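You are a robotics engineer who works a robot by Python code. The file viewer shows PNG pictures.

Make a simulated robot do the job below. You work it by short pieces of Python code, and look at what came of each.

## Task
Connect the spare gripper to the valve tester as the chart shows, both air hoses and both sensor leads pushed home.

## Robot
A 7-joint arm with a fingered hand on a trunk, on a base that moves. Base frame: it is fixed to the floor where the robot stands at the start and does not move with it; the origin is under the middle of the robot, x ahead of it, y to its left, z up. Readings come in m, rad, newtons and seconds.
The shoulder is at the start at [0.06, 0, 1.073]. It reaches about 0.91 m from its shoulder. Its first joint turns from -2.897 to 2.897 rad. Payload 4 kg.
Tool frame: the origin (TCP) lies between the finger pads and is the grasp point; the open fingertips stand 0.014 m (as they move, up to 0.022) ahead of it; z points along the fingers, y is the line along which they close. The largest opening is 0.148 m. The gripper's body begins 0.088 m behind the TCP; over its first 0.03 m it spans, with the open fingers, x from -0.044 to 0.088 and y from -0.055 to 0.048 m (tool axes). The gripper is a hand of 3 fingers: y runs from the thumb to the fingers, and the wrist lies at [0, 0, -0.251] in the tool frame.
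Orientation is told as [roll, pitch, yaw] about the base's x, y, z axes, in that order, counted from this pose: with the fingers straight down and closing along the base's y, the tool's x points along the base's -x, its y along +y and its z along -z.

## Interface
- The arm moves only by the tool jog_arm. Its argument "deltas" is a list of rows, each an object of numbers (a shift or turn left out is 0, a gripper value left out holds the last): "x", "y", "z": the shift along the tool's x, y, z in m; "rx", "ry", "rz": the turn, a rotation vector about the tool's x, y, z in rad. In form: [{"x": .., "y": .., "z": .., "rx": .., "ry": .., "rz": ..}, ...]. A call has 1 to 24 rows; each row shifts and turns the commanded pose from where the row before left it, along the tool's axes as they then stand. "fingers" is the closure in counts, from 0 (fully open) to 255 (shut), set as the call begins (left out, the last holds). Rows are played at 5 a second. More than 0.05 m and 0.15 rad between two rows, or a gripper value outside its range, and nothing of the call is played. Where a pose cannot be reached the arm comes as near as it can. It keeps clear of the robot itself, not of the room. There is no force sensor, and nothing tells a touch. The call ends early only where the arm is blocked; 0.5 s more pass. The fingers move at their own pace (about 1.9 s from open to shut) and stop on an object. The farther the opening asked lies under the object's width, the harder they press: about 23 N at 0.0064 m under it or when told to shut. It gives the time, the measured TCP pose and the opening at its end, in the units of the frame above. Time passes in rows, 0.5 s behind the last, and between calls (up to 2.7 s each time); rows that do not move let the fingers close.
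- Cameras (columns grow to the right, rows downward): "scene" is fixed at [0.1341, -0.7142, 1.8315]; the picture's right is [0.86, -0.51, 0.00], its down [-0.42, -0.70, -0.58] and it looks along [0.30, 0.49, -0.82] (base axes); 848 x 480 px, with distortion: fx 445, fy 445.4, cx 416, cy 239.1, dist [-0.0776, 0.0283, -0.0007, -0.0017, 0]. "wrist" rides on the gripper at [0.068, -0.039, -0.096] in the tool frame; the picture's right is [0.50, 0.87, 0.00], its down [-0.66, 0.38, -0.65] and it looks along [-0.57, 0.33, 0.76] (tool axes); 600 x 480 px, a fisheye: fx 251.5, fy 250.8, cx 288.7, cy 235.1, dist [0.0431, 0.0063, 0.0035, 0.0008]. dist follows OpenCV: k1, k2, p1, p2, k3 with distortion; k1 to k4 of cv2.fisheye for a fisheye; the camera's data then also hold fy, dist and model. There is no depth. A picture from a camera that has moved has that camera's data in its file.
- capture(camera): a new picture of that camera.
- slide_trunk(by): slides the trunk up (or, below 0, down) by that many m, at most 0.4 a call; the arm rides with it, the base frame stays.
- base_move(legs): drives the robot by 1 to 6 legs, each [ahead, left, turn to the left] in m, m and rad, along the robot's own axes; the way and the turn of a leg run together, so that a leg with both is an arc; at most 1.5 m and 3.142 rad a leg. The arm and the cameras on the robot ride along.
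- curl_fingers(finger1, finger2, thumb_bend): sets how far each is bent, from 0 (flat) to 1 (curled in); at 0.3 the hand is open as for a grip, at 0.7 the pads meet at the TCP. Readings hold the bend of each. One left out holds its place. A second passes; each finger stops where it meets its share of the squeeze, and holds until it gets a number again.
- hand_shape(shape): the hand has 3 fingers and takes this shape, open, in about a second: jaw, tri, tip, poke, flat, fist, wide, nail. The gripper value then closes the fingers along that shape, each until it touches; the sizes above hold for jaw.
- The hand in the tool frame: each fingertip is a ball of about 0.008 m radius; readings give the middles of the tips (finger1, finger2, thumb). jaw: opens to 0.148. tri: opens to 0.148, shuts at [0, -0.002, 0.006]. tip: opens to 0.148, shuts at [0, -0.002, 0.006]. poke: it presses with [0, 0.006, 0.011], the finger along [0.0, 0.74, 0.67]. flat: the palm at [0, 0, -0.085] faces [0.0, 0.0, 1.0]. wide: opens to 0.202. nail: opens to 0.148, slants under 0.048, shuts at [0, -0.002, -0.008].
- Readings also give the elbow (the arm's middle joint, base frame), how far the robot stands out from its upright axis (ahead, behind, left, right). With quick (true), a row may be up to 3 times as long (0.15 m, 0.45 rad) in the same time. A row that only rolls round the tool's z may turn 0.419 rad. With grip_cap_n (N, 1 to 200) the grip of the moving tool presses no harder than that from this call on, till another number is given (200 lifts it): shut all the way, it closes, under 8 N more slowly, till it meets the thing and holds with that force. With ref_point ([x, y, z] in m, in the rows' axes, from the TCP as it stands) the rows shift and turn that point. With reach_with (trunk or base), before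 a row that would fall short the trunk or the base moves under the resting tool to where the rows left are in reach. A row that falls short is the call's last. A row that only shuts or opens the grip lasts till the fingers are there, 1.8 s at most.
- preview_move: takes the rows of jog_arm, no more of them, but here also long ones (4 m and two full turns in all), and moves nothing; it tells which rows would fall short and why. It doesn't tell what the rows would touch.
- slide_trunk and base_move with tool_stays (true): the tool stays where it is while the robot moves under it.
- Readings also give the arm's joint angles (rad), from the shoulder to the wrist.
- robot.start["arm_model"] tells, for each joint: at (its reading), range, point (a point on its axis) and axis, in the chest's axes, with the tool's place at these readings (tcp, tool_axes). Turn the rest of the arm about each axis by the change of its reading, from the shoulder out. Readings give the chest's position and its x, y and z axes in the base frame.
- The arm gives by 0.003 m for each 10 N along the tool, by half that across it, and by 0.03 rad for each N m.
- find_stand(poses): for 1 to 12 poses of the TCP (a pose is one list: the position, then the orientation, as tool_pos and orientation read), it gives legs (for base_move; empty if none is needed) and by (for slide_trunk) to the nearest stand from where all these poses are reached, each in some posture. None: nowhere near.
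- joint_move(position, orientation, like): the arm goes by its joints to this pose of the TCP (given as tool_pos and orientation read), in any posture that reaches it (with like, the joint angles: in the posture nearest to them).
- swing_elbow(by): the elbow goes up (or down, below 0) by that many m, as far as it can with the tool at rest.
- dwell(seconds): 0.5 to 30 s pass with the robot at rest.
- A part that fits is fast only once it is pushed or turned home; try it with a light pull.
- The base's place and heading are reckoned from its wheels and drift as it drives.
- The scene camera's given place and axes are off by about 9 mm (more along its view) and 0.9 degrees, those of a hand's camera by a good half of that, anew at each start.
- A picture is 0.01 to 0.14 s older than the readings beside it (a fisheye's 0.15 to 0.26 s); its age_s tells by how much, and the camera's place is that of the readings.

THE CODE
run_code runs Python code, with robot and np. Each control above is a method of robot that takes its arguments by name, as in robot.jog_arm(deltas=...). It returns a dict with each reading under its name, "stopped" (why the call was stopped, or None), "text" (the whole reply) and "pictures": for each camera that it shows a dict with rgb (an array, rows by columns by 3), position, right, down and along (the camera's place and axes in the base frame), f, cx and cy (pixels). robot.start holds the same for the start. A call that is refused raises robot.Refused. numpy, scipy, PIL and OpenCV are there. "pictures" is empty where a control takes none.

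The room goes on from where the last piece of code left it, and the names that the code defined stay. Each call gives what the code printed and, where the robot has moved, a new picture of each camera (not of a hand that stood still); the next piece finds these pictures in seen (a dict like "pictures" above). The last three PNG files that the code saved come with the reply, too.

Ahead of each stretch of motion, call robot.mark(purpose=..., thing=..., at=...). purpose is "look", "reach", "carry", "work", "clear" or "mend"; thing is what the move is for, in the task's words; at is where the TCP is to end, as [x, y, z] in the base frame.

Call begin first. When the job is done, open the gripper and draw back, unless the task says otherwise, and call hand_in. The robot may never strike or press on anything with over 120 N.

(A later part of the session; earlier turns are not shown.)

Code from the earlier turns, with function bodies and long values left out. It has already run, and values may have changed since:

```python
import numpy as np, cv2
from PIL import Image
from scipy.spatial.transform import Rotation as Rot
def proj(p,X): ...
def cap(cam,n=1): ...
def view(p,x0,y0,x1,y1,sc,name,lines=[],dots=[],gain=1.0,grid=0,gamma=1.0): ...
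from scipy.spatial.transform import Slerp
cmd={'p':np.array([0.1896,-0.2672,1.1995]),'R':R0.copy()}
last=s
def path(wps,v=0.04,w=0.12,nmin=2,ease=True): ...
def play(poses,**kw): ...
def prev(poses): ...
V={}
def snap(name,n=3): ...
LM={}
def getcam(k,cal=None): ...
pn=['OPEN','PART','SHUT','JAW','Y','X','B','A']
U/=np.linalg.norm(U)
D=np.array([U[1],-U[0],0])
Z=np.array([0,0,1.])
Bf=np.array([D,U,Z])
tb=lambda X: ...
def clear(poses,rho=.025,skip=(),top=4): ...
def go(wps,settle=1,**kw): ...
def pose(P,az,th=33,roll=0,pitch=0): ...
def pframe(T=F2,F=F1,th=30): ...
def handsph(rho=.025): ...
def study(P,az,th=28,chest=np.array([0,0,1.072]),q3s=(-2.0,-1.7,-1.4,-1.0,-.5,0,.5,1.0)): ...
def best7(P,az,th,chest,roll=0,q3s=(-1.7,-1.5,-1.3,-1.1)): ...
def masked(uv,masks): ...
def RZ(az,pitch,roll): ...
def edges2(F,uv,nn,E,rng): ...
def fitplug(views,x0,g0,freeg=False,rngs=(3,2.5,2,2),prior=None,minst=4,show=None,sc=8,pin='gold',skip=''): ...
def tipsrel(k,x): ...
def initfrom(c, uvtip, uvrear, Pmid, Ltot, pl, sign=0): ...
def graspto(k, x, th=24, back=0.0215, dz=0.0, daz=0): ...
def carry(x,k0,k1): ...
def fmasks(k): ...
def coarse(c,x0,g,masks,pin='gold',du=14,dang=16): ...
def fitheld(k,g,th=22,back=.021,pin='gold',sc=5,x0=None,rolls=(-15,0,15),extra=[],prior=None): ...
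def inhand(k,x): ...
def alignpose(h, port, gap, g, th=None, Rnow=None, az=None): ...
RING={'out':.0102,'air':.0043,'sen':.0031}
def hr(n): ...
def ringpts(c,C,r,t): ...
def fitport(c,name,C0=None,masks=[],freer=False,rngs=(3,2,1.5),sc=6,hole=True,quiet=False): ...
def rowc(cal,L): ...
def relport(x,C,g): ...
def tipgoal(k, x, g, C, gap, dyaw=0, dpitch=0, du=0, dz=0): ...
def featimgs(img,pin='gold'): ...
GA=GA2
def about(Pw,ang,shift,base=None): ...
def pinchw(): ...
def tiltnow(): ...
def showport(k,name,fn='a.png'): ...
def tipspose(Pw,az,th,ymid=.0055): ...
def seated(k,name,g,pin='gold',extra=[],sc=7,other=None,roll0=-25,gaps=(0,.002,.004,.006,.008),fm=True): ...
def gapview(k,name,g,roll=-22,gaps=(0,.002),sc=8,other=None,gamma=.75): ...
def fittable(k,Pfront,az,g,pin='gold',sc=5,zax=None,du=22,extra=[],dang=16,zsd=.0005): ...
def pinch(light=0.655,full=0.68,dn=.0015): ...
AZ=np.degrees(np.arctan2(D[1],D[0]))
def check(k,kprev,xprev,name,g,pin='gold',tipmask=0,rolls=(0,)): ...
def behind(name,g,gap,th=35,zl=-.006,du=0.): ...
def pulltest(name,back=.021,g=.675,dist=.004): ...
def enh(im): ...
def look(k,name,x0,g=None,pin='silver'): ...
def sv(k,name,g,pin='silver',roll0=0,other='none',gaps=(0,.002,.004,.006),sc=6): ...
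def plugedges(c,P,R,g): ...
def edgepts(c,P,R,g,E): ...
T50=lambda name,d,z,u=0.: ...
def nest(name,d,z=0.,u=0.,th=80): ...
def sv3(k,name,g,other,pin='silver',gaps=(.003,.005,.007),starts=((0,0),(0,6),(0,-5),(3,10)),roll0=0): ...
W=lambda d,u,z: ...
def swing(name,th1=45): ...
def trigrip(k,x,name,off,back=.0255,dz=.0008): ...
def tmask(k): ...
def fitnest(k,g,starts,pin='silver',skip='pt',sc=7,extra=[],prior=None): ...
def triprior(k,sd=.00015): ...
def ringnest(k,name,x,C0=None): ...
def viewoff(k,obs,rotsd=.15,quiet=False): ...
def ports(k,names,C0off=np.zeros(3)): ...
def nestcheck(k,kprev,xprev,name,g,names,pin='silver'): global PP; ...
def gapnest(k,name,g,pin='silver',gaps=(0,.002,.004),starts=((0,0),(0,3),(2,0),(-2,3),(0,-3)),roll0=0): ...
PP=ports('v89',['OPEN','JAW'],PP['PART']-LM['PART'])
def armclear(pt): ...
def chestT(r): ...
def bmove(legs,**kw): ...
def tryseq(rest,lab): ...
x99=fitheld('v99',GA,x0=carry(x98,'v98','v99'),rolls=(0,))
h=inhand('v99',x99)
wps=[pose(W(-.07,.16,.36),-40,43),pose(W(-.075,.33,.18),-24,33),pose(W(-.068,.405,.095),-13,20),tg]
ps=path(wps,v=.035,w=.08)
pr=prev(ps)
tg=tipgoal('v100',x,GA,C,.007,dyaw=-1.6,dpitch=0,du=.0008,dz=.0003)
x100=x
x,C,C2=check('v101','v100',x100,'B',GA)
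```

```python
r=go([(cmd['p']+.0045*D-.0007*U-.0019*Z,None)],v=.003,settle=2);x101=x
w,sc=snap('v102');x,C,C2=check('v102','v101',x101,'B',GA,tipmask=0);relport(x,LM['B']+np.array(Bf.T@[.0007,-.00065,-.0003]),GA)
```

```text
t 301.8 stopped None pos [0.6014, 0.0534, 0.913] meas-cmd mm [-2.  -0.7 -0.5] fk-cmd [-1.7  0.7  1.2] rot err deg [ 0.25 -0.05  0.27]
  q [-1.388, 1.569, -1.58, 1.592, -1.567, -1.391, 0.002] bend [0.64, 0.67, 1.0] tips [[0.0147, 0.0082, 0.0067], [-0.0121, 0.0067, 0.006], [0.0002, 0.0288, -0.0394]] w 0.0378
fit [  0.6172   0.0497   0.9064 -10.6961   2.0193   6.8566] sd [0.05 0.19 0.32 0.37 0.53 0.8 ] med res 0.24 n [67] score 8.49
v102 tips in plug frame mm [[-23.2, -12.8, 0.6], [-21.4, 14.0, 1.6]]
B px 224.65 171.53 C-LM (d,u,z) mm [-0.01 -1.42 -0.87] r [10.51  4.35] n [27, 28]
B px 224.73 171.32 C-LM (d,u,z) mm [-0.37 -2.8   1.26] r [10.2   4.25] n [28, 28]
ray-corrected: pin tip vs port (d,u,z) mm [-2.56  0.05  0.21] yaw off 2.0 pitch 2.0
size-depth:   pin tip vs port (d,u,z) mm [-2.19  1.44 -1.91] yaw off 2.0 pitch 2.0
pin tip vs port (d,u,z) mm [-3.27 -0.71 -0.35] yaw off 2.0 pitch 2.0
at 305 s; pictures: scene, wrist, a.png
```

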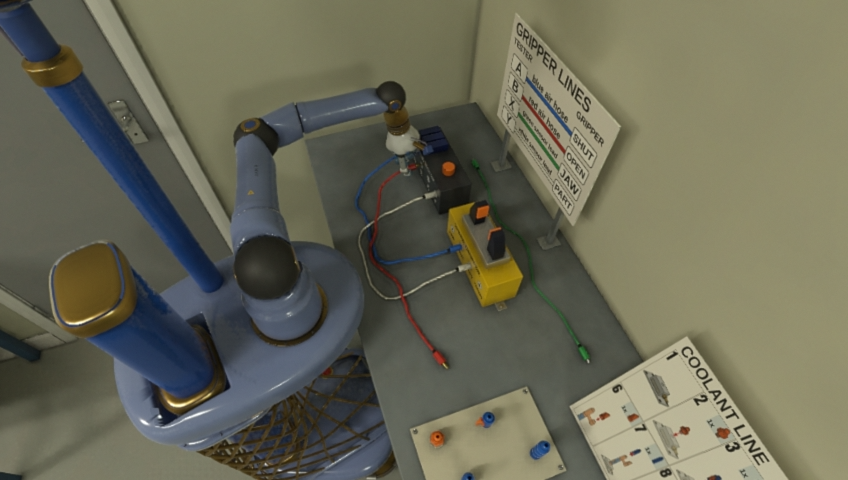

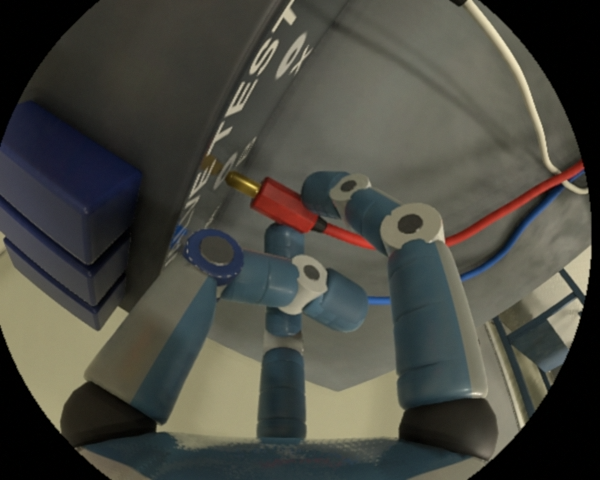

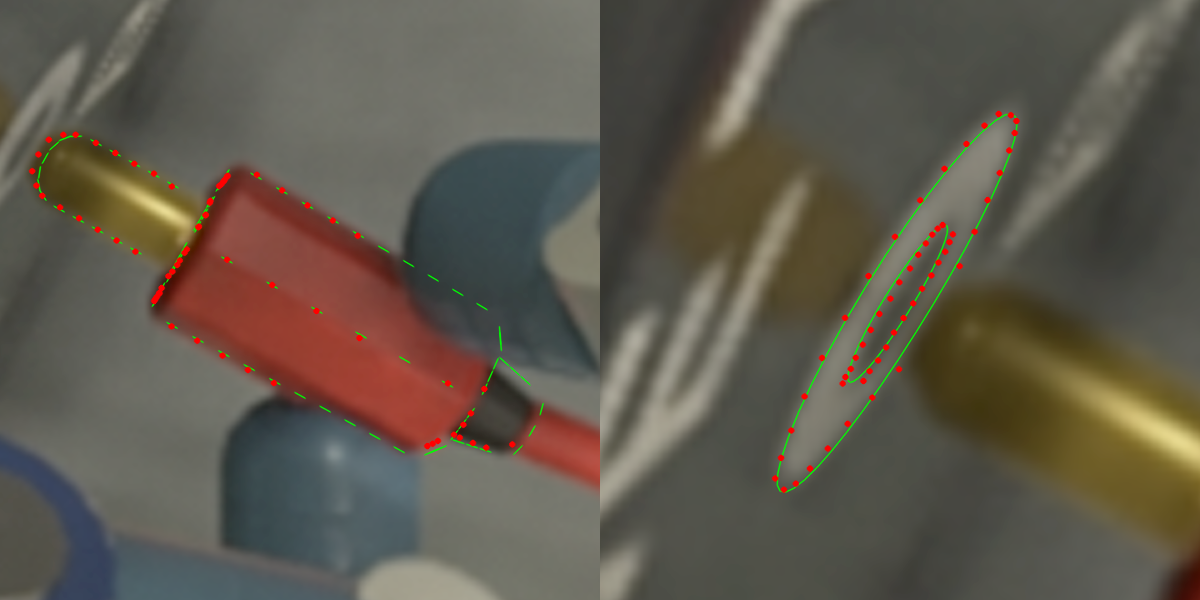

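```python
r=go([(cmd['p']+.008*D-.0001*U+.0004*Z,None)],v=.002,settle=2);x102=x;C102=C
w,sc=snap('v103');xc=carry(x102,'v102','v103');relport(xc,C102,GA)
c=getcam('v103.w');x=fitheld('v103',GA,x0=xc,rolls=(0,),extra=[(*proj(c,xc[:3]+.014*RZ(*xc[3:])[:,0]),11)]);relport(x,C102,GA)
u,v=np.round(proj(c,x[:3]));Image.fromarray(np.hstack([fitplug.im,enh(view(c,u-60,v-60,u+60,v+60,5,None))])).save('a.png')
```

```text
t 310.0 stopped None pos [0.6068, 0.0524, 0.915] meas-cmd mm [-4.4  0.2  1.1] fk-cmd [-3.9  2.4  2. ] rot err deg [0.28 0.06 0.27]
  q [-1.367, 1.564, -1.578, 1.567, -1.571, -1.393, 0.003] bend [0.63, 0.66, 1.0] tips [[0.016, 0.0136, 0.0079], [-0.0108, 0.0094, 0.005], [0.0002, 0.0288, -0.0394]] w 0.0369
pin tip vs port (d,u,z) mm [2.91 1.01 1.49] yaw off 2.2 pitch 1.8
fit [ 0.6193  0.0504  0.9078 -9.916   8.127   4.1694] sd [0.06 0.3  0.5  0.4  0.57 0.99] med res 0.26 n [61] score 6.98
v103 tips in plug frame mm [[-25.0, -14.1, 1.0], [-20.2, 12.6, 4.2]]
pin tip vs port (d,u,z) mm [-0.83  1.42  3.33] yaw off 2.8 pitch 8.1
at 310 s; pictures: scene, wrist, a.png
```

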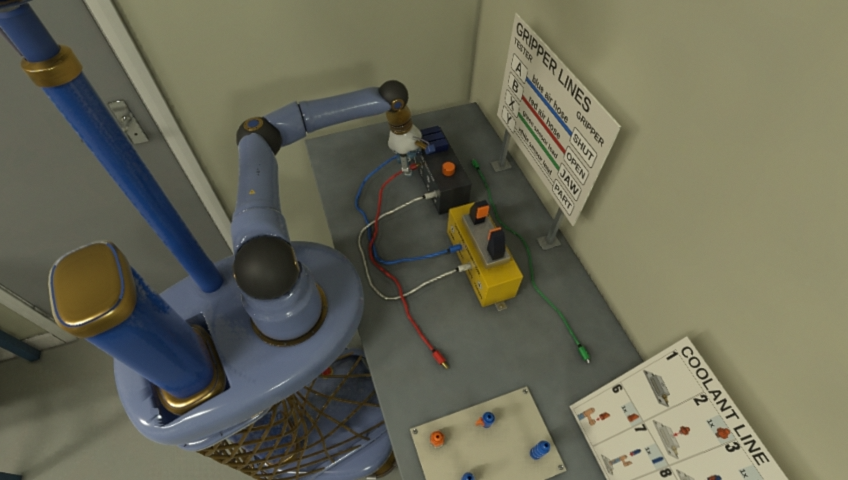

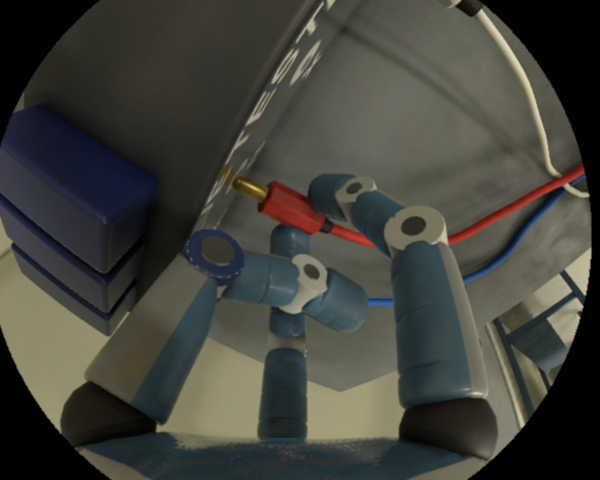

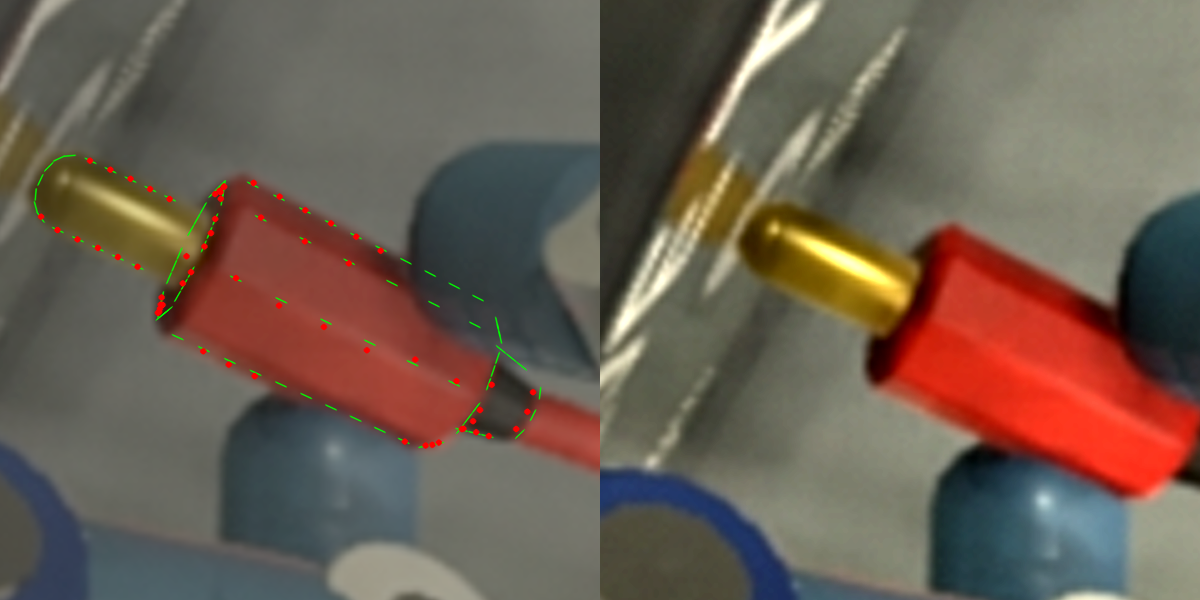

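```python
for k,xx in(('v100',x100),('v101',x101),('v102',x102)):
    c=getcam(k+'.w');RING['out']=.0102;obs={}
    for nm in('B','X')+(('Y',) if 0 else ()):
        C_,uv=fitport(c,nm,freer=True,rngs=(4,2,1.2),sc=10,quiet=True,masks=[(*proj(c,xx[:3]+.0127*RZ(*xx[3:])[:,0]),10)]);obs[nm]=uv
    PPk=viewoff(k,obs);relport(xx,PPk['B'],GA)
    print('  tp-cmd',(Bf@(V[k]['tp'][0]-V[k]['cp'])*1e3).round(1))
```

```text
off {'B': [-0.2, -0.7, -0.3], 'X': [-0.2, -0.7, -0.3]} rot [ 0.01 -0.   -0.02] res px [ 0.01  0.   -0.01 -0.  ]
pin tip vs port (d,u,z) mm [-31.69   3.68   2.94] yaw off 1.6 pitch 0.6
  tp-cmd [-2.   2.   0.2]
off {'B': [1.0, -1.2, 0.1], 'X': [0.9, -1.2, 0.1]} rot [ 0.01 -0.   -0.07] res px [ 0.03  0.02 -0.02 -0.01]
pin tip vs port (d,u,z) mm [-6.94  1.09  2.28] yaw off 0.4 pitch 0.7
  tp-cmd [-0.6  1.3  2.8]
off {'B': [-0.2, -2.2, -0.1], 'X': [-0.3, -2.2, -0.1]} rot [ 0.02 -0.   -0.12] res px [ 0.05  0.02 -0.04 -0.02]
pin tip vs port (d,u,z) mm [-2.39  0.82 -0.56] yaw off 2.0 pitch 2.0
  tp-cmd [-1.8 -0.1  0.8]
at 310 s; pictures: none, as the robot has not moved
```

```python
robot.mark(purpose='mend',thing='red air hose plug at port B',at=list(map(float,cmd['p']-.01*D)))
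def about(Pl,dth=0,dyaw=0,shift=np.zeros(3),p=None,R=None):
    p=cmd['p'] if p is None else p;R=cmd['R'] if R is None else R
    M=Rot.from_rotvec(Z*np.radians(dyaw)).as_matrix()@Rot.from_rotvec(-U*np.radians(dth)).as_matrix();Pm=p+R@np.array(Pl)
    return Pm+shift+M@(p-Pm),M@R
t1=about([0,.009,.006],dth=12,shift=-.0025*D+.0045*Z)
t2=(t1[0]-.008*D,t1[1])
ps=path([t1],v=.003,w=.045);ps+= [(t1[0]-s_*D,t1[1]) for s_ in(.002,.005,.008,.009)]
prev(ps);clear(ps)
r=play(ps+[ps[-1]]*2);x103=x
w,sc=snap('v104');xx=carry(x102,'v102','v104');xx[4]=1;T_=np.array(last['fingertips'])[:2].mean(0);xx[:3]=V['v104']['tp'][0]+V['v104']['tp'][1]@T_+.0223*D-.002*Z
x,C,C2=check('v104','v104',xx,'B',GA)
```

```text
every row is in reach
fingertips at the last pose, as now bent (base frame): [[0.585, 0.041, 0.909], [0.592, 0.067, 0.912], [0.556, 0.063, 0.946]]
clear [('tester', (0.0033, 'th0', 0)), ('plugA', (0.0081, 'f21', 0)), ('valves', (0.0093, 'th0', 0)), ('button', (0.0401, 'cam', 0))]
t 312.9 stopped None pos [0.5983, 0.0556, 0.9212] meas-cmd mm [0.  0.5 1.3] fk-cmd [-1.   1.5  3.1] rot err deg [-0.01 -0.21  0.22]
  q [-1.548, 1.628, -1.613, 1.747, -1.524, -1.225, 0.009] bend [0.64, 0.69, 1.0] tips [[0.0137, 0.0097, 0.0077], [-0.0089, 0.0065, 0.0055], [0.0002, 0.0288, -0.0394]] w 0.0371
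fit [  0.6128   0.0483   0.9177 -12.8801  12.0294   8.526 ] sd [0.11 0.19 0.36 0.35 0.53 1.11] med res 0.31 n [68] score 7.67
v104 tips in plug frame mm [[-23.1, -9.4, -1.3], [-20.9, 13.3, 1.6]]
B px 235.92 159.62 C-LM (d,u,z) mm [-0.1  -0.9  -0.53] r [10.31  4.39] n [28, 27]
B px 235.92 159.62 C-LM (d,u,z) mm [-0.6  -1.6   0.77] r [10.2   4.25] n [28, 27]
ray-corrected: pin tip vs port (d,u,z) mm [-6.8  -3.38 13.97] yaw off -0.1 pitch 12.0
size-depth:   pin tip vs port (d,u,z) mm [-6.3  -2.68 12.67] yaw off -0.1 pitch 12.0
at 314 s; pictures: scene, wrist, a.png
```

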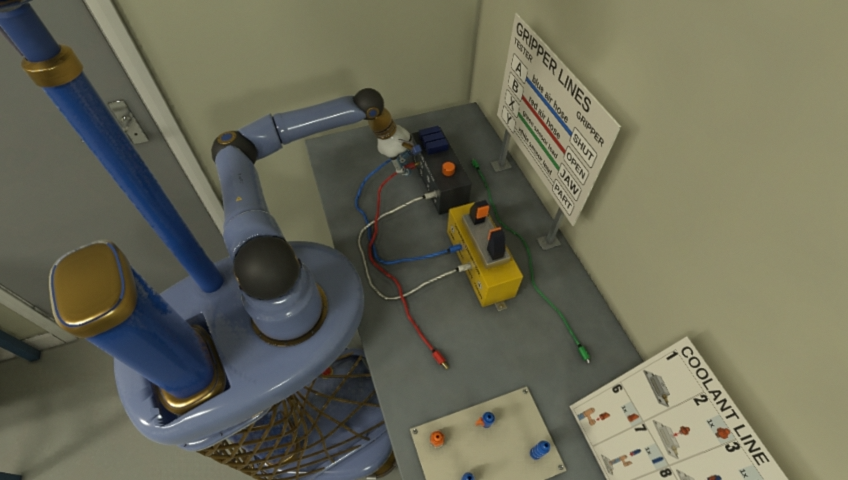

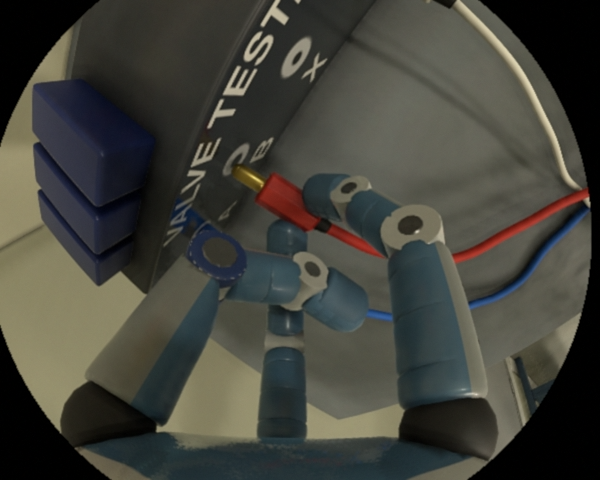

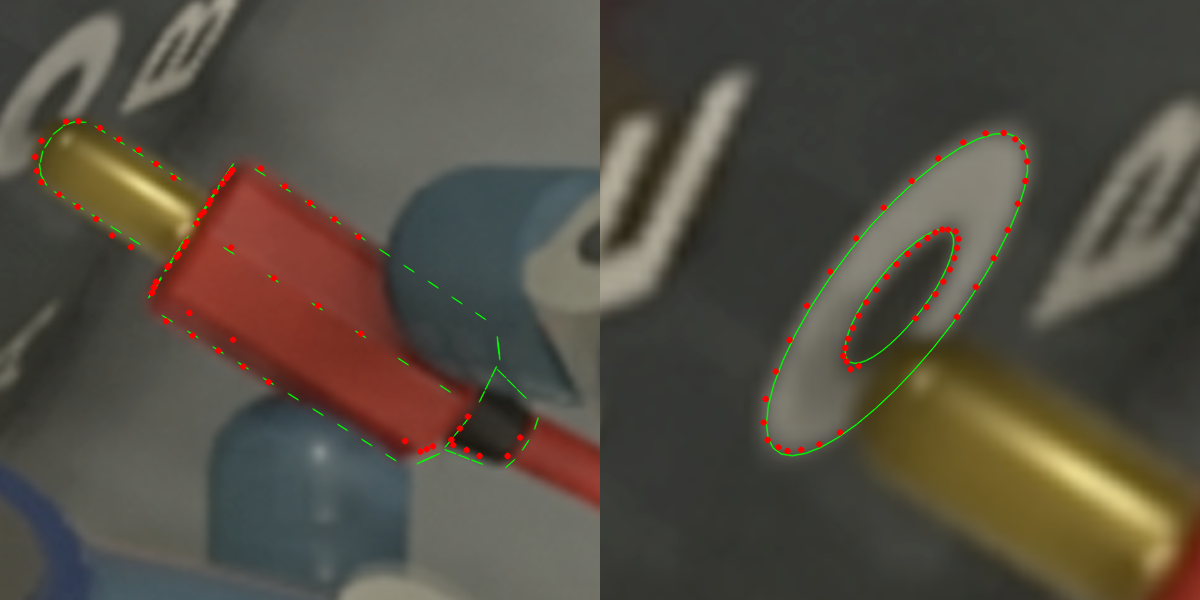

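```python
ims=[];c=getcam('v104.w');sols=[]
for ro,dz_,pt in((-15,-.003,4),(-25,-.004,2),(25,-.003,4),(30,0,10)):
    xx=x.copy();o=np.array(c['position']);dv=(xx[:3]-o)/np.linalg.norm(xx[:3]-o);xx[:3]+=dv*(-dz_/.8);xx[5]=ro;xx[4]=pt
    xf,_=fitplug([(c,fmasks('v104'))],xx,GA,sc=5,rngs=(3.5,2.5,2,2));tipsrel('v104',xf);relport(xf,C,GA);ims.append(fitplug.im);sols.append(xf)
Image.fromarray(np.vstack([np.hstack(ims[:2]),np.hstack(ims[2:])])).save('a.png')
Image.fromarray(np.hstack([enh(view(getcam(k+'.w'),215,140,355,270,5,None)) for k in('v102','v104')])).save('b.png')
```

```text
fit [  0.6109   0.0459   0.923  -11.9646   9.8197 -12.6215] sd [0.3  0.33 0.66 0.65 1.01 0.68] med res 0.23 n [42]
v104 tips in plug frame mm [[-22.8, -6.2, -7.5], [-20.3, 16.4, -4.6]]
pin tip vs port (d,u,z) mm [-7.98 -5.93 18.6 ] yaw off 0.8 pitch 9.8
fit [  0.6127   0.0482   0.9181 -12.6099  12.1049 -35.9461] sd [0.16 0.26 0.5  0.38 0.56 1.02] med res 0.33 n [61]
v104 tips in plug frame mm [[-23.2, -9.1, -1.6], [-20.8, 13.5, 1.3]]
pin tip vs port (d,u,z) mm [-6.87 -3.45 14.33] yaw off 0.1 pitch 12.1
fit [  0.6106   0.0456   0.9237 -11.4419   8.7849  33.5421] sd [0.3  0.32 0.7  0.59 1.1  1.39] med res 0.17 n [41]
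v104 tips in plug frame mm [[-22.6, -5.7, -8.7], [-19.9, 16.9, -5.8]]
pin tip vs port (d,u,z) mm [-8.2  -6.15 19.06] yaw off 1.3 pitch 8.8
fit [  0.6128   0.0483   0.9179 -12.6264  12.6717  53.8599] sd [0.1  0.2  0.37 0.41 0.61 1.05] med res 0.36 n [65]
v104 tips in plug frame mm [[-23.2, -9.2, -1.2], [-20.9, 13.4, 1.6]]
pin tip vs port (d,u,z) mm [-6.83 -3.35 14.33] yaw off 0.1 pitch 12.7
at 314 s; pictures: a.png, b.png
```

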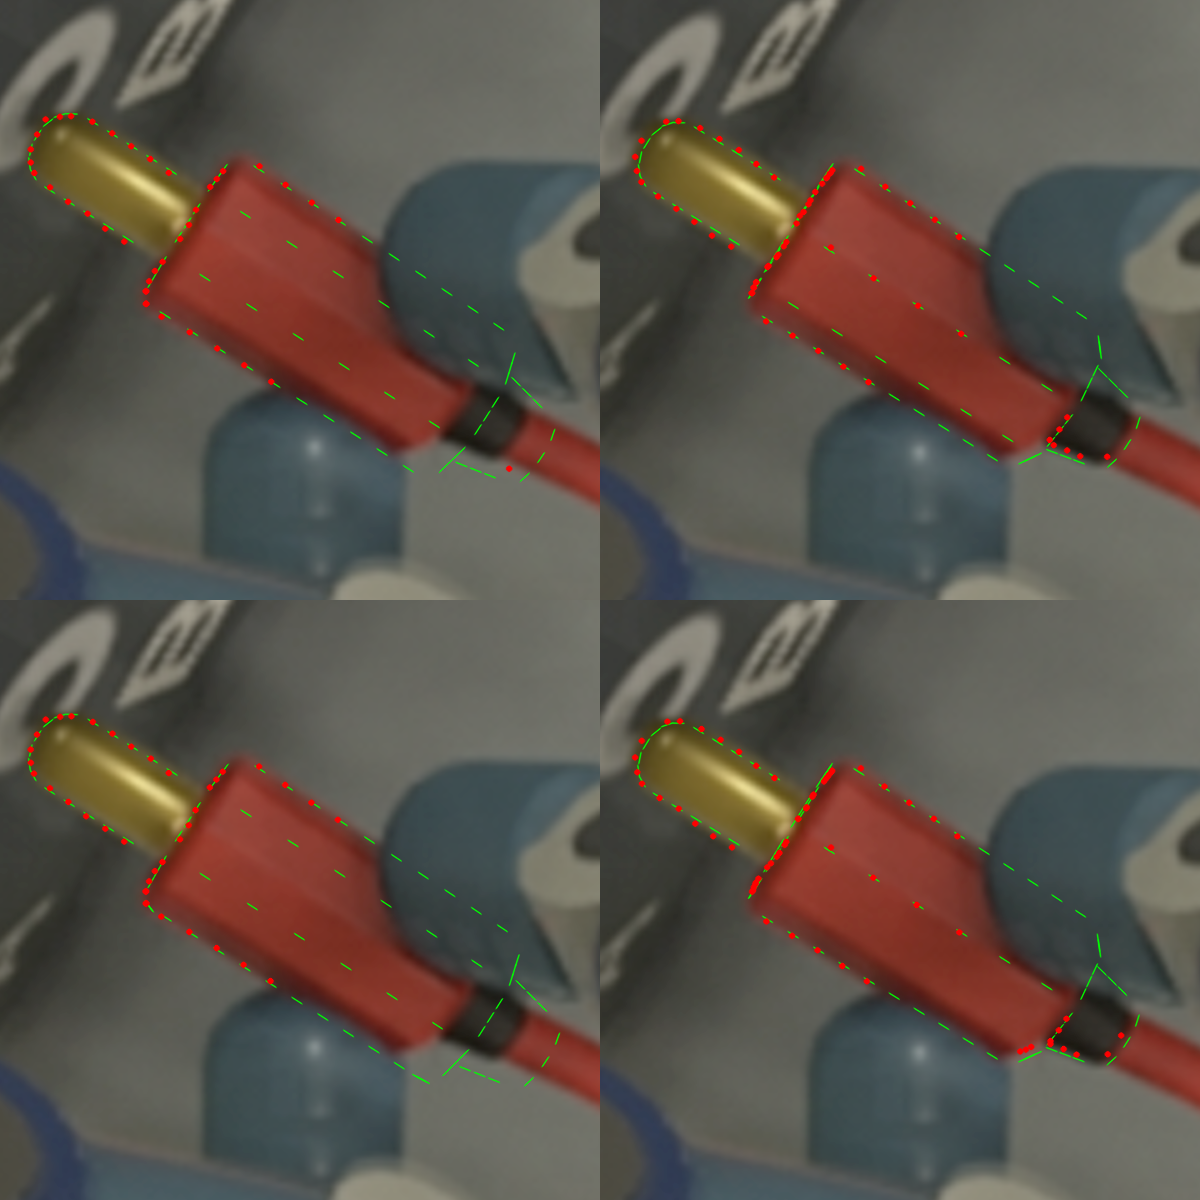

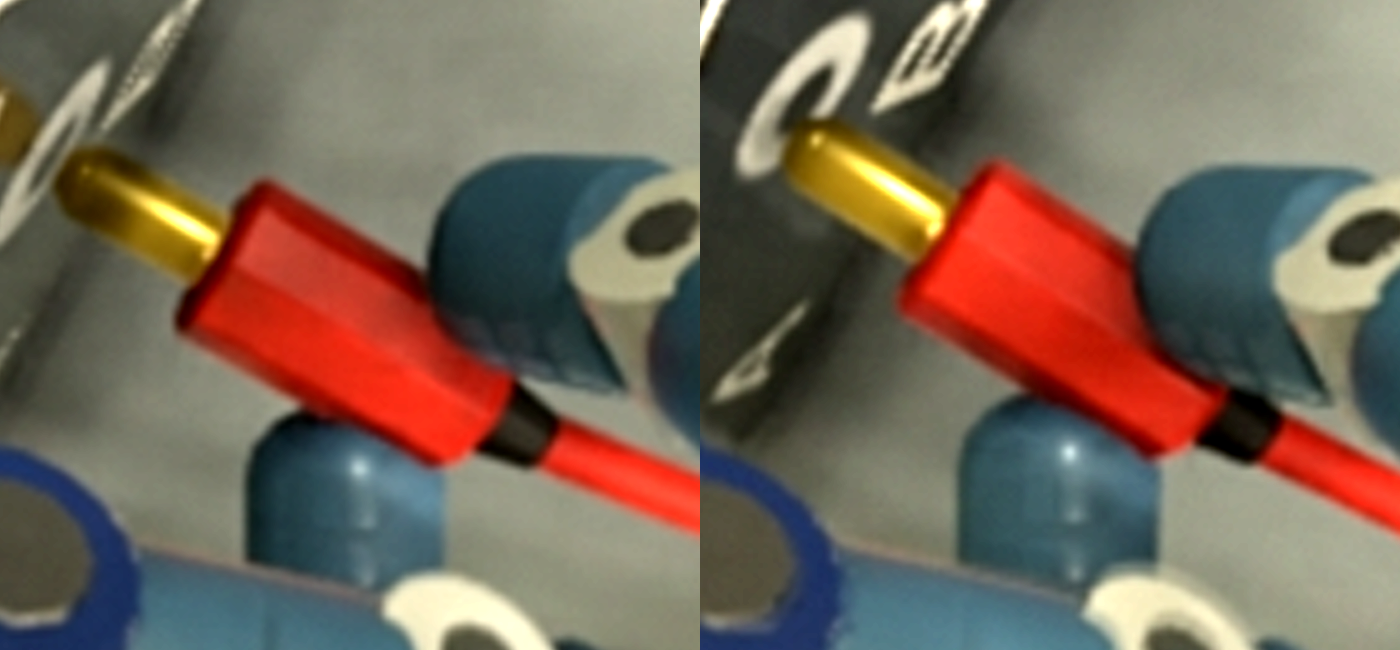

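```python
w,sc=snap('v105',5);c=getcam('v105.w');print(robot.capture(camera='wrist')['text'][:1500])
Image.fromarray(np.hstack([enh(view(getcam(k+'.w'),215,140,355,270,5,None)) for k in('v101','v105')])).save('b.png')
```

```text
taken
at 314 s; pictures: b.png
```

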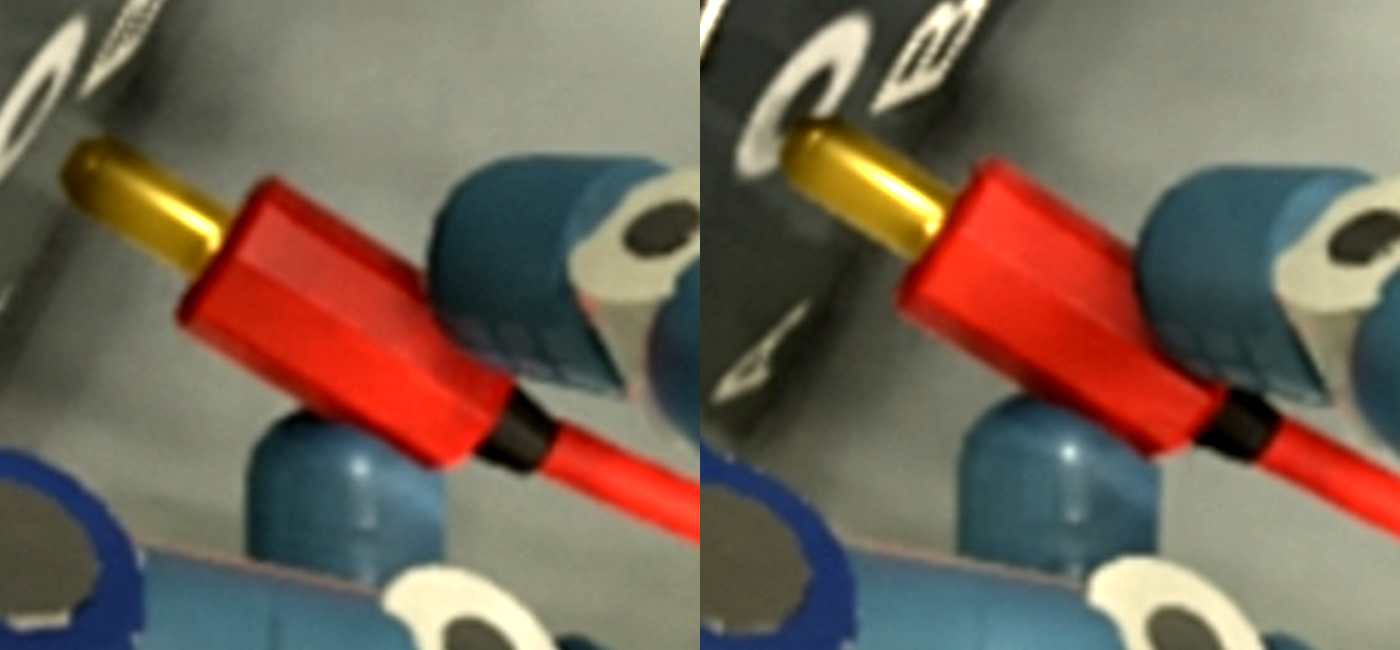

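```python
out=[]
for k in V:
    r_=V[k]['r']
    if 'fingertips' in r_ and r_.get('shape')=='fingers':
        T=np.array(r_['fingertips']);s_=np.linalg.norm(T[0]-T[1])*1e3
        if s_<30: out.append('%s:%.1f'%(k,s_))
print(' '.join(out))
ims=[]
for k,xx in(('v101',x101),('v102',x102),('v105',x)):
    cs=getcam(k+'.s');Rx=RZ(*xx[3:]);E=plugedges(cs,xx[:3],Rx,GA);uv,nn=edgepts(cs,xx[:3],Rx,GA,E)
    ims.append(np.vstack([view(cs,395,150,425,180,15,None,gain=1.3),view(cs,395,150,425,180,15,None,[(np.array([a-.2*np.array([b[1],-b[0]]),a+.2*np.array([b[1],-b[0]])]),(0,255,0)) for a,b in zip(uv,nn)],gain=1.3)]))
Image.fromarray(np.hstack(ims)).save('a.png')
```

```text
v2:17.7 v13:26.0 v14:22.2 v18:27.4 v19:27.6 v20:27.6 v21:27.6 v22:26.5 v23:26.8 v24:26.8 v25:27.1 v26:26.9 v28:15.8 v29:21.6 v30:22.7 v31:25.1 v32:27.5 v35:26.2 v36:27.0 v37:27.0 v38:27.0 v39:26.9 v40:23.0 v41:21.7 v42:21.7 v43:19.5 v44:22.4 v45:27.1 v48:25.4 v48b:25.4 v49:25.4 v50:25.4 v51:25.5 v51b:25.5 v52:25.4 v53:25.2 v54:25.2 v55:20.6 v57:18.8 v58:25.1 v59:20.9 v60:24.0 v61:23.0 v63:21.9 v64:15.9 v66:23.5 v67:24.1 v68:24.5 v69:24.4 v70:24.9 v74:26.1 v77:24.7 v78:24.7 v79:25.1 v81:20.9 v83:20.5 v84:17.2 v85:17.3 v86:14.8 v87:15.7 v88:15.7 v89:16.7 v95:27.1 v96:26.9 v97:26.9 v98:26.9 v99:26.9 v100:26.9 v101:26.9 v102:26.9 v103:27.3 v104:22.9 v105:22.9
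at 314 s; pictures: a.png
```

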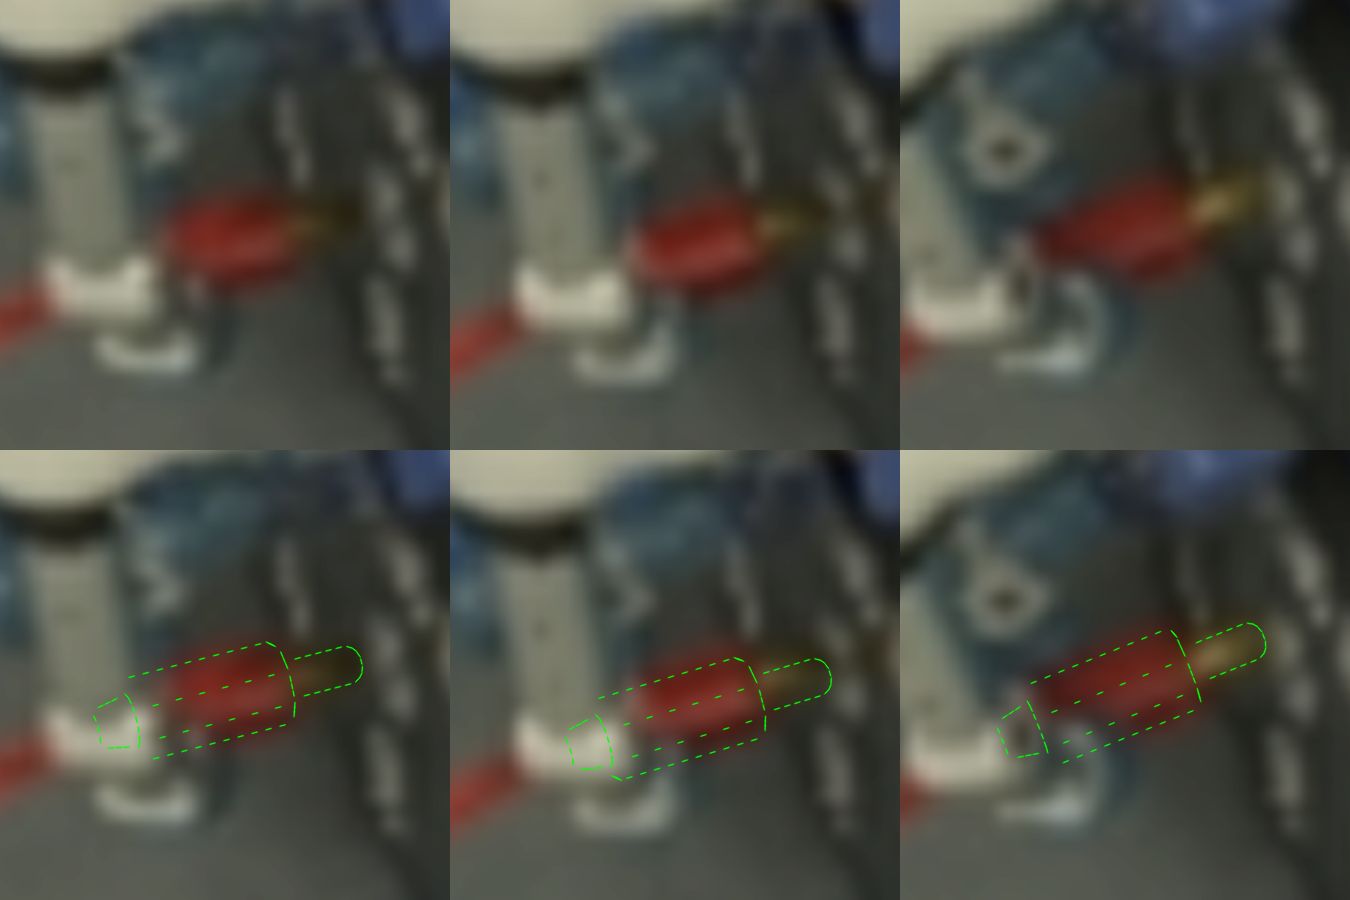

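```python
import time,io,contextlib
def quick(k,kprev,xprev,name,g,names,pin='gold',n=2,mask=0,rngs=(4,3,2,1.5),draw=True):
    global PP
    t0=time.time();w=cap('wrist',n);V[k]={'w':w,'s':V[kprev]['s'],'r':{a:b for a,b in last.items() if a!='pictures'},'cp':cmd['p'].copy(),'cR':cmd['R'].copy()}
    c=getcam(k+'.w');x0=carry(xprev,kprev,k);a=RZ(*x0[3:])[:,0];ex=[(*proj(c,x0[:3]+(g[2]-.001)*a),mask)] if mask else []
    x,_=fitplug([(c,fmasks(k)+ex)],x0,g,sc=5,rngs=rngs,pin=pin);tipsrel(k,x);im=fitplug.im
    a=RZ(*x[3:])[:,0];mk=[(*proj(c,x[:3]+(g[2]-.003)*a),g[3]*1100+2),(*proj(c,x[:3]+(g[2]-.007)*a),g[3]*1100+2),(*proj(c,x[:3]),17)];obs={};ims=[im]
    for nm in names:
        RING['out']=.0099 if nm in pn[:4] else .0102
        C_,uv=fitport(c,nm,freer=True,rngs=(5,2,1.2),sc=10,quiet=True,masks=mk);obs[nm]=uv;ims.append(fitport.im)
    PP=viewoff(k,obs);e=relport(x,PP[name],g)
    if draw: Image.fromarray(np.hstack(ims)).save('a.png')
    print('took',round(time.time()-t0,1));return x,e
x104=x;x105,e=quick('v105b','v104',x104,'B',GA,['B','X'],n=3)
robot.mark(purpose='work',thing='red air hose plug into port B',at=list(map(float,LM['B']-.026*D)))
tg=tipgoal('v105b',x105,GA,PP['B'],.0045,dyaw=0,dpitch=-9,du=0,dz=0.0)
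ps=path([(cmd['p']*.5+tg[0]*.5-.001*D,Slerp([0,1],Rot.from_matrix([cmd['R'],tg[1]]))(.5).as_matrix()),tg],v=.004,w=.04);clear(ps)
r=play(ps+[ps[-1]]*2)
x106,e=quick('v106','v105b',x105,'B',GA,['B','X'])
```

```text
fit [  0.6129   0.0481   0.9181 -12.878   11.8145   9.2004] sd [0.15 0.23 0.46 0.31 0.46 0.94] med res 0.23 n [58]
v105b tips in plug frame mm [[-23.3, -9.1, -1.7], [-21.1, 13.5, 1.1]]
off {'B': [-0.6, -1.5, 0.7], 'X': [-0.8, -1.5, 0.6]} rot [ 0.06 -0.01 -0.17] res px [ 0.08  0.04 -0.06 -0.04]
pin tip vs port (d,u,z) mm [-6.13 -2.96 13.09] yaw off -0.1 pitch 11.8
took 5.3
clear [('tester', (0.0127, 'th0', 5)), ('plugA', (0.0128, 'f22', 5)), ('valves', (0.0228, 'th0', 5)), ('table', (0.0417, 'f22', 5))]
t 316.0 stopped None pos [0.5983, 0.0587, 0.9136] meas-cmd mm [-2.4  1.1  1.9] fk-cmd [-2.4  1.3  1.4] rot err deg [ 0.03 -0.22  0.27]
  q [-1.436, 1.571, -1.587, 1.627, -1.574, -1.344, 0.012] bend [0.64, 0.69, 1.0] tips [[0.0137, 0.0097, 0.0077], [-0.0089, 0.0065, 0.0055], [0.0002, 0.0288, -0.0394]] w 0.0371
fit [  0.6128   0.051    0.9063 -12.2438   3.1267   9.3837] sd [0.07 0.22 0.4  0.31 0.45 0.78] med res 0.16 n [61]
v106 tips in plug frame mm [[-23.4, -9.1, -1.6], [-20.9, 13.5, 1.2]]
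off {'B': [-1.4, -2.0, -0.5], 'X': [-1.5, -2.0, -0.5]} rot [ 0.01 -0.   -0.05] res px [ 0.02  0.01 -0.02 -0.01]
pin tip vs port (d,u,z) mm [-5.75  0.47  0.04] yaw off 0.5 pitch 3.1
took 6.0
at 316 s; pictures: scene, wrist, a.png
```

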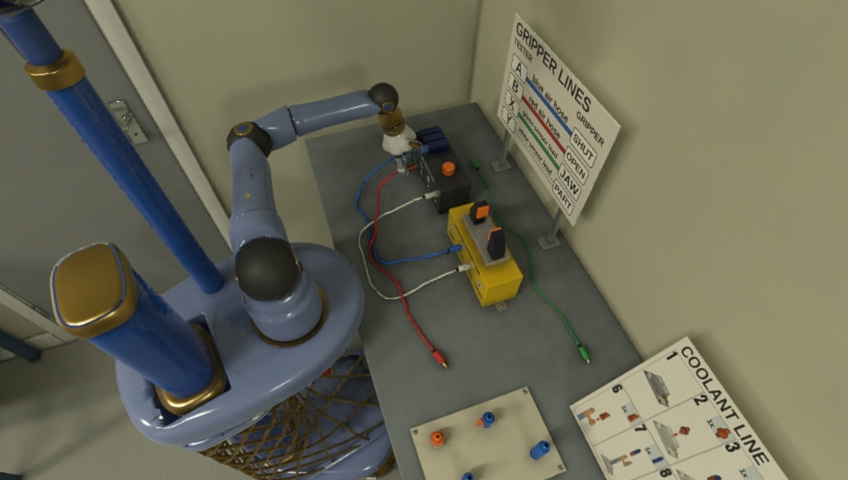

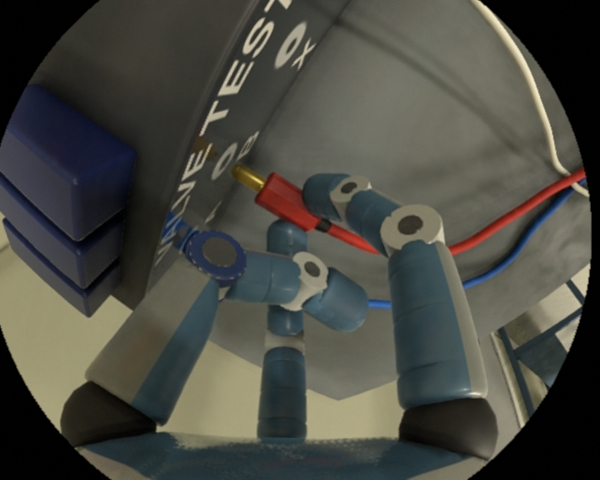

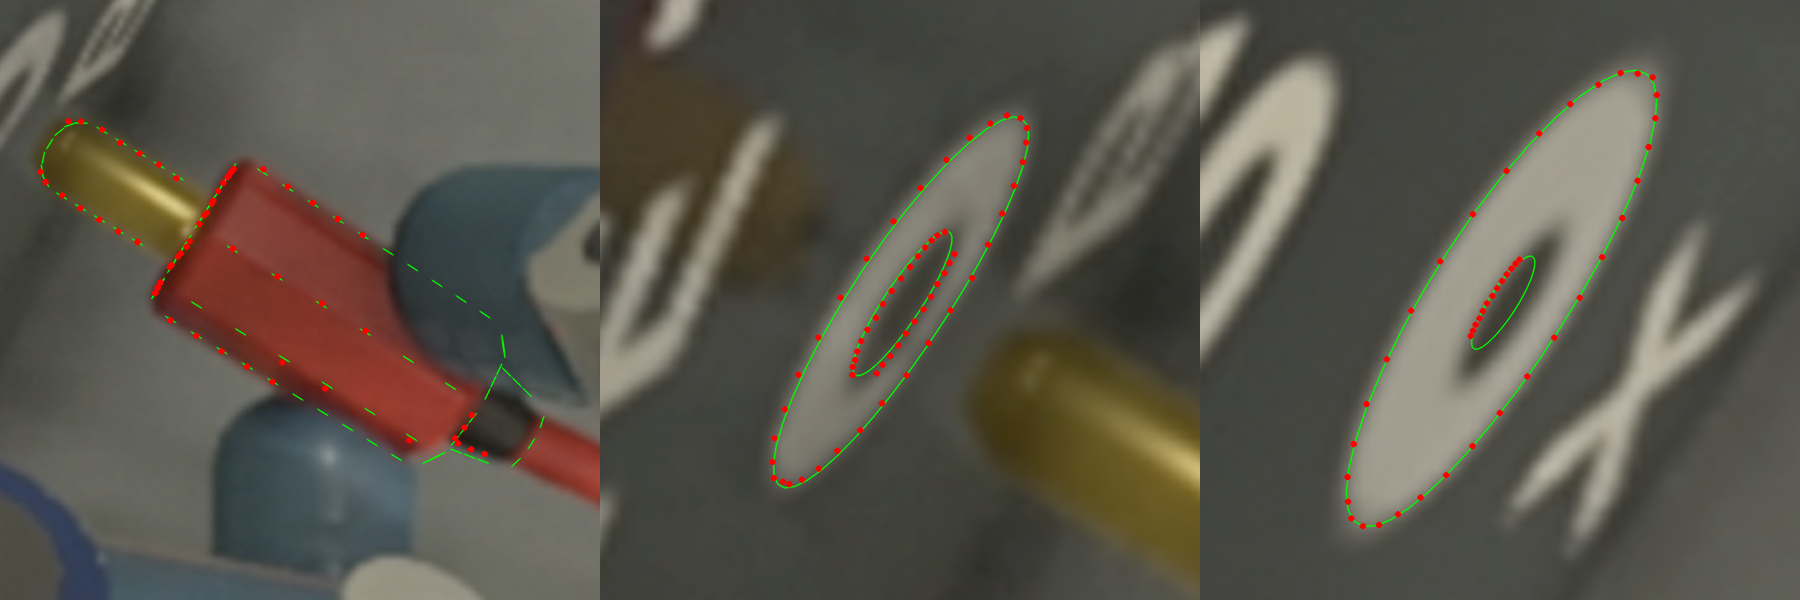

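```python
PB=PP['B'].copy()
r=go([(cmd['p']+.008*D-.001*U-.0006*Z,None)],v=.002,settle=2)
def look(k,kprev,xprev,C,g,pin='gold',mask=11,n=2):
    w=cap('wrist',n);V[k]={'w':w,'s':V[kprev]['s'],'r':{a:b for a,b in last.items() if a!='pictures'},'cp':cmd['p'].copy(),'cR':cmd['R'].copy()}
    c=getcam(k+'.w');xc=carry(xprev,kprev,k);print('if rigid:',end=' ');relport(xc,C,g)
    x,_=fitplug([(c,fmasks(k)+[(*proj(c,xc[:3]+(g[2]-.002)*RZ(*xc[3:])[:,0]),mask)])],xc,g,sc=5,rngs=(5,3.5,2.5,2),pin=pin);tipsrel(k,x);relport(x,C,g)
    u,v=np.round(proj(c,x[:3]));Image.fromarray(np.hstack([fitplug.im,enh(view(c,u-60,v-60,u+60,v+60,5,None))])).save('a.png');return x
x107=look('v107','v106',x106,PB,GA)
```

```text
t 317.9 stopped None pos [0.6082, 0.0549, 0.9133] meas-cmd mm [-0.   0.   2.2] fk-cmd [-1.4 -0.1  1.3] rot err deg [ 0.03 -0.22  0.38]
  q [-1.41, 1.569, -1.583, 1.607, -1.574, -1.339, 0.007] bend [0.64, 0.69, 1.0] tips [[0.0155, 0.009, 0.008], [-0.0089, 0.0065, 0.0055], [0.0002, 0.0288, -0.0394]] w 0.0375
if rigid: pin tip vs port (d,u,z) mm [ 4.26 -1.41 -1.16] yaw off 0.5 pitch 3.2
fit [  0.6225   0.0488   0.903  -10.2002   4.3384   8.7316] sd [0.06 0.2  0.37 0.29 0.4  0.7 ] med res 0.2 n [59]
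v107 tips in plug frame mm [[-22.9, -12.0, 0.8], [-20.3, 12.3, 3.7]]
pin tip vs port (d,u,z) mm [ 4.18  1.08 -2.95] yaw off 2.5 pitch 4.3
at 318 s; pictures: scene, wrist, a.png
```

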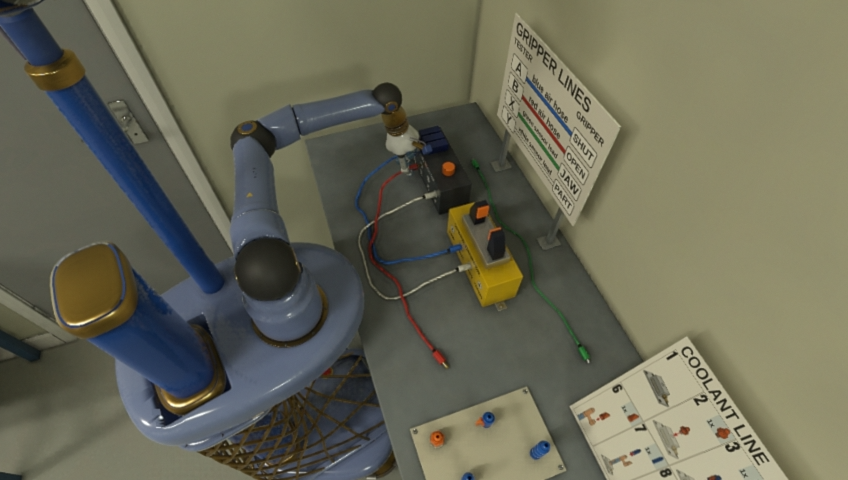

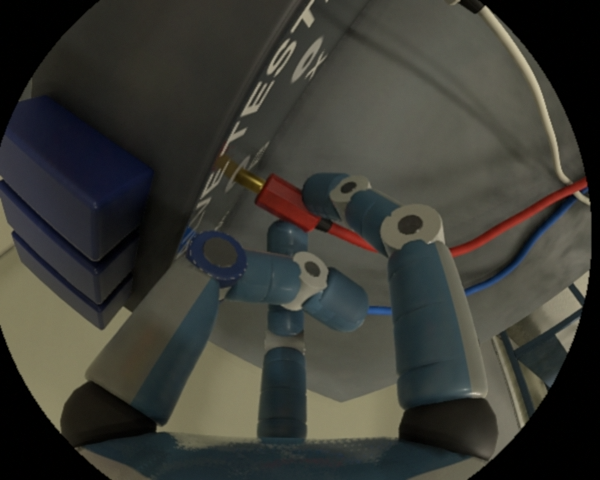

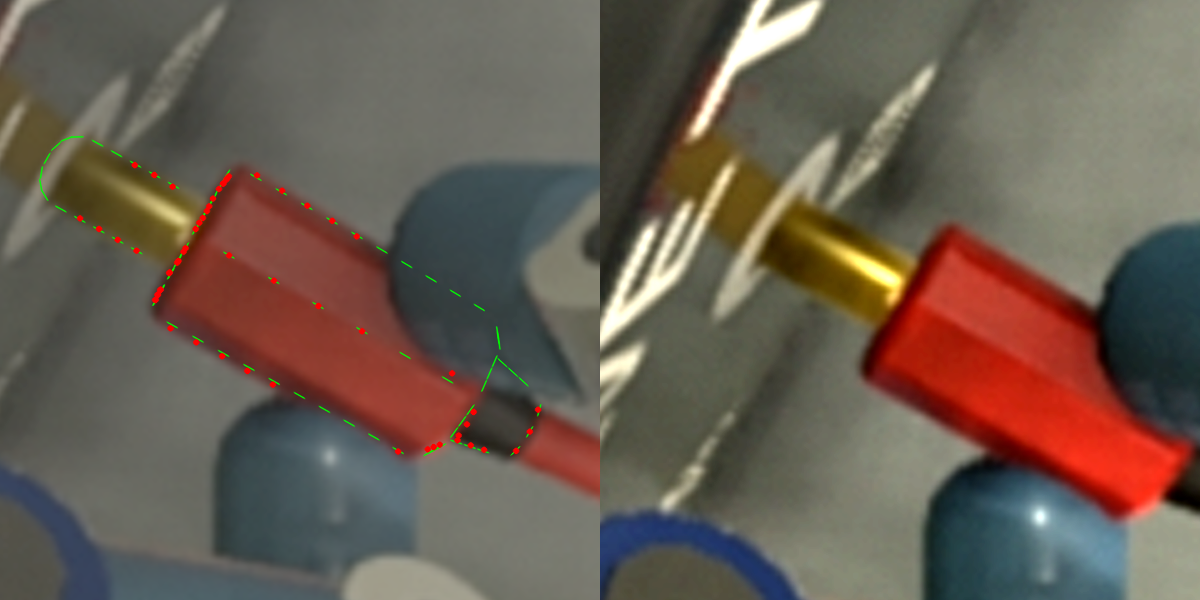

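```python
t1=about([0,.008,.006],dth=5,shift=.0062*D+.0022*Z+.001*U)
ps=path([t1],v=.002,w=.03);clear(ps);r=play(ps+[ps[-1]]*2)
x108=look('v108','v107',x107,PB,GA,mask=16)
```

```text
clear [('plugA', (0.0038, 'f21', 5)), ('tester', (0.0054, 'th0', 0)), ('valves', (0.0143, 'th0', 5)), ('table', (0.0413, 'f22', 0))]
t 319.7 stopped None pos [0.6118, 0.0552, 0.9167] meas-cmd mm [-2.   0.5  2.9] fk-cmd [-3.5  2.2  1.1] rot err deg [0.15 0.29 0.1 ]
  q [-1.454, 1.592, -1.597, 1.644, -1.557, -1.278, 0.014] bend [0.63, 0.68, 1.0] tips [[0.014, 0.0126, 0.0077], [-0.0097, 0.009, 0.0044], [-0.0006, 0.0294, -0.0381]] w 0.0365
if rigid: pin tip vs port (d,u,z) mm [7.32 3.24 2.86] yaw off 2.5 pitch 8.8
fit [  0.6236   0.0487   0.9064 -13.8058   5.5007   9.8166] sd [0.07 0.17 0.34 0.3  0.4  0.75] med res 0.15 n [62]
v108 tips in plug frame mm [[-23.5, -10.0, -0.0], [-21.6, 13.8, 4.0]]
pin tip vs port (d,u,z) mm [5.23 0.21 0.76] yaw off -1.1 pitch 5.5
at 320 s; pictures: scene, wrist, a.png
```

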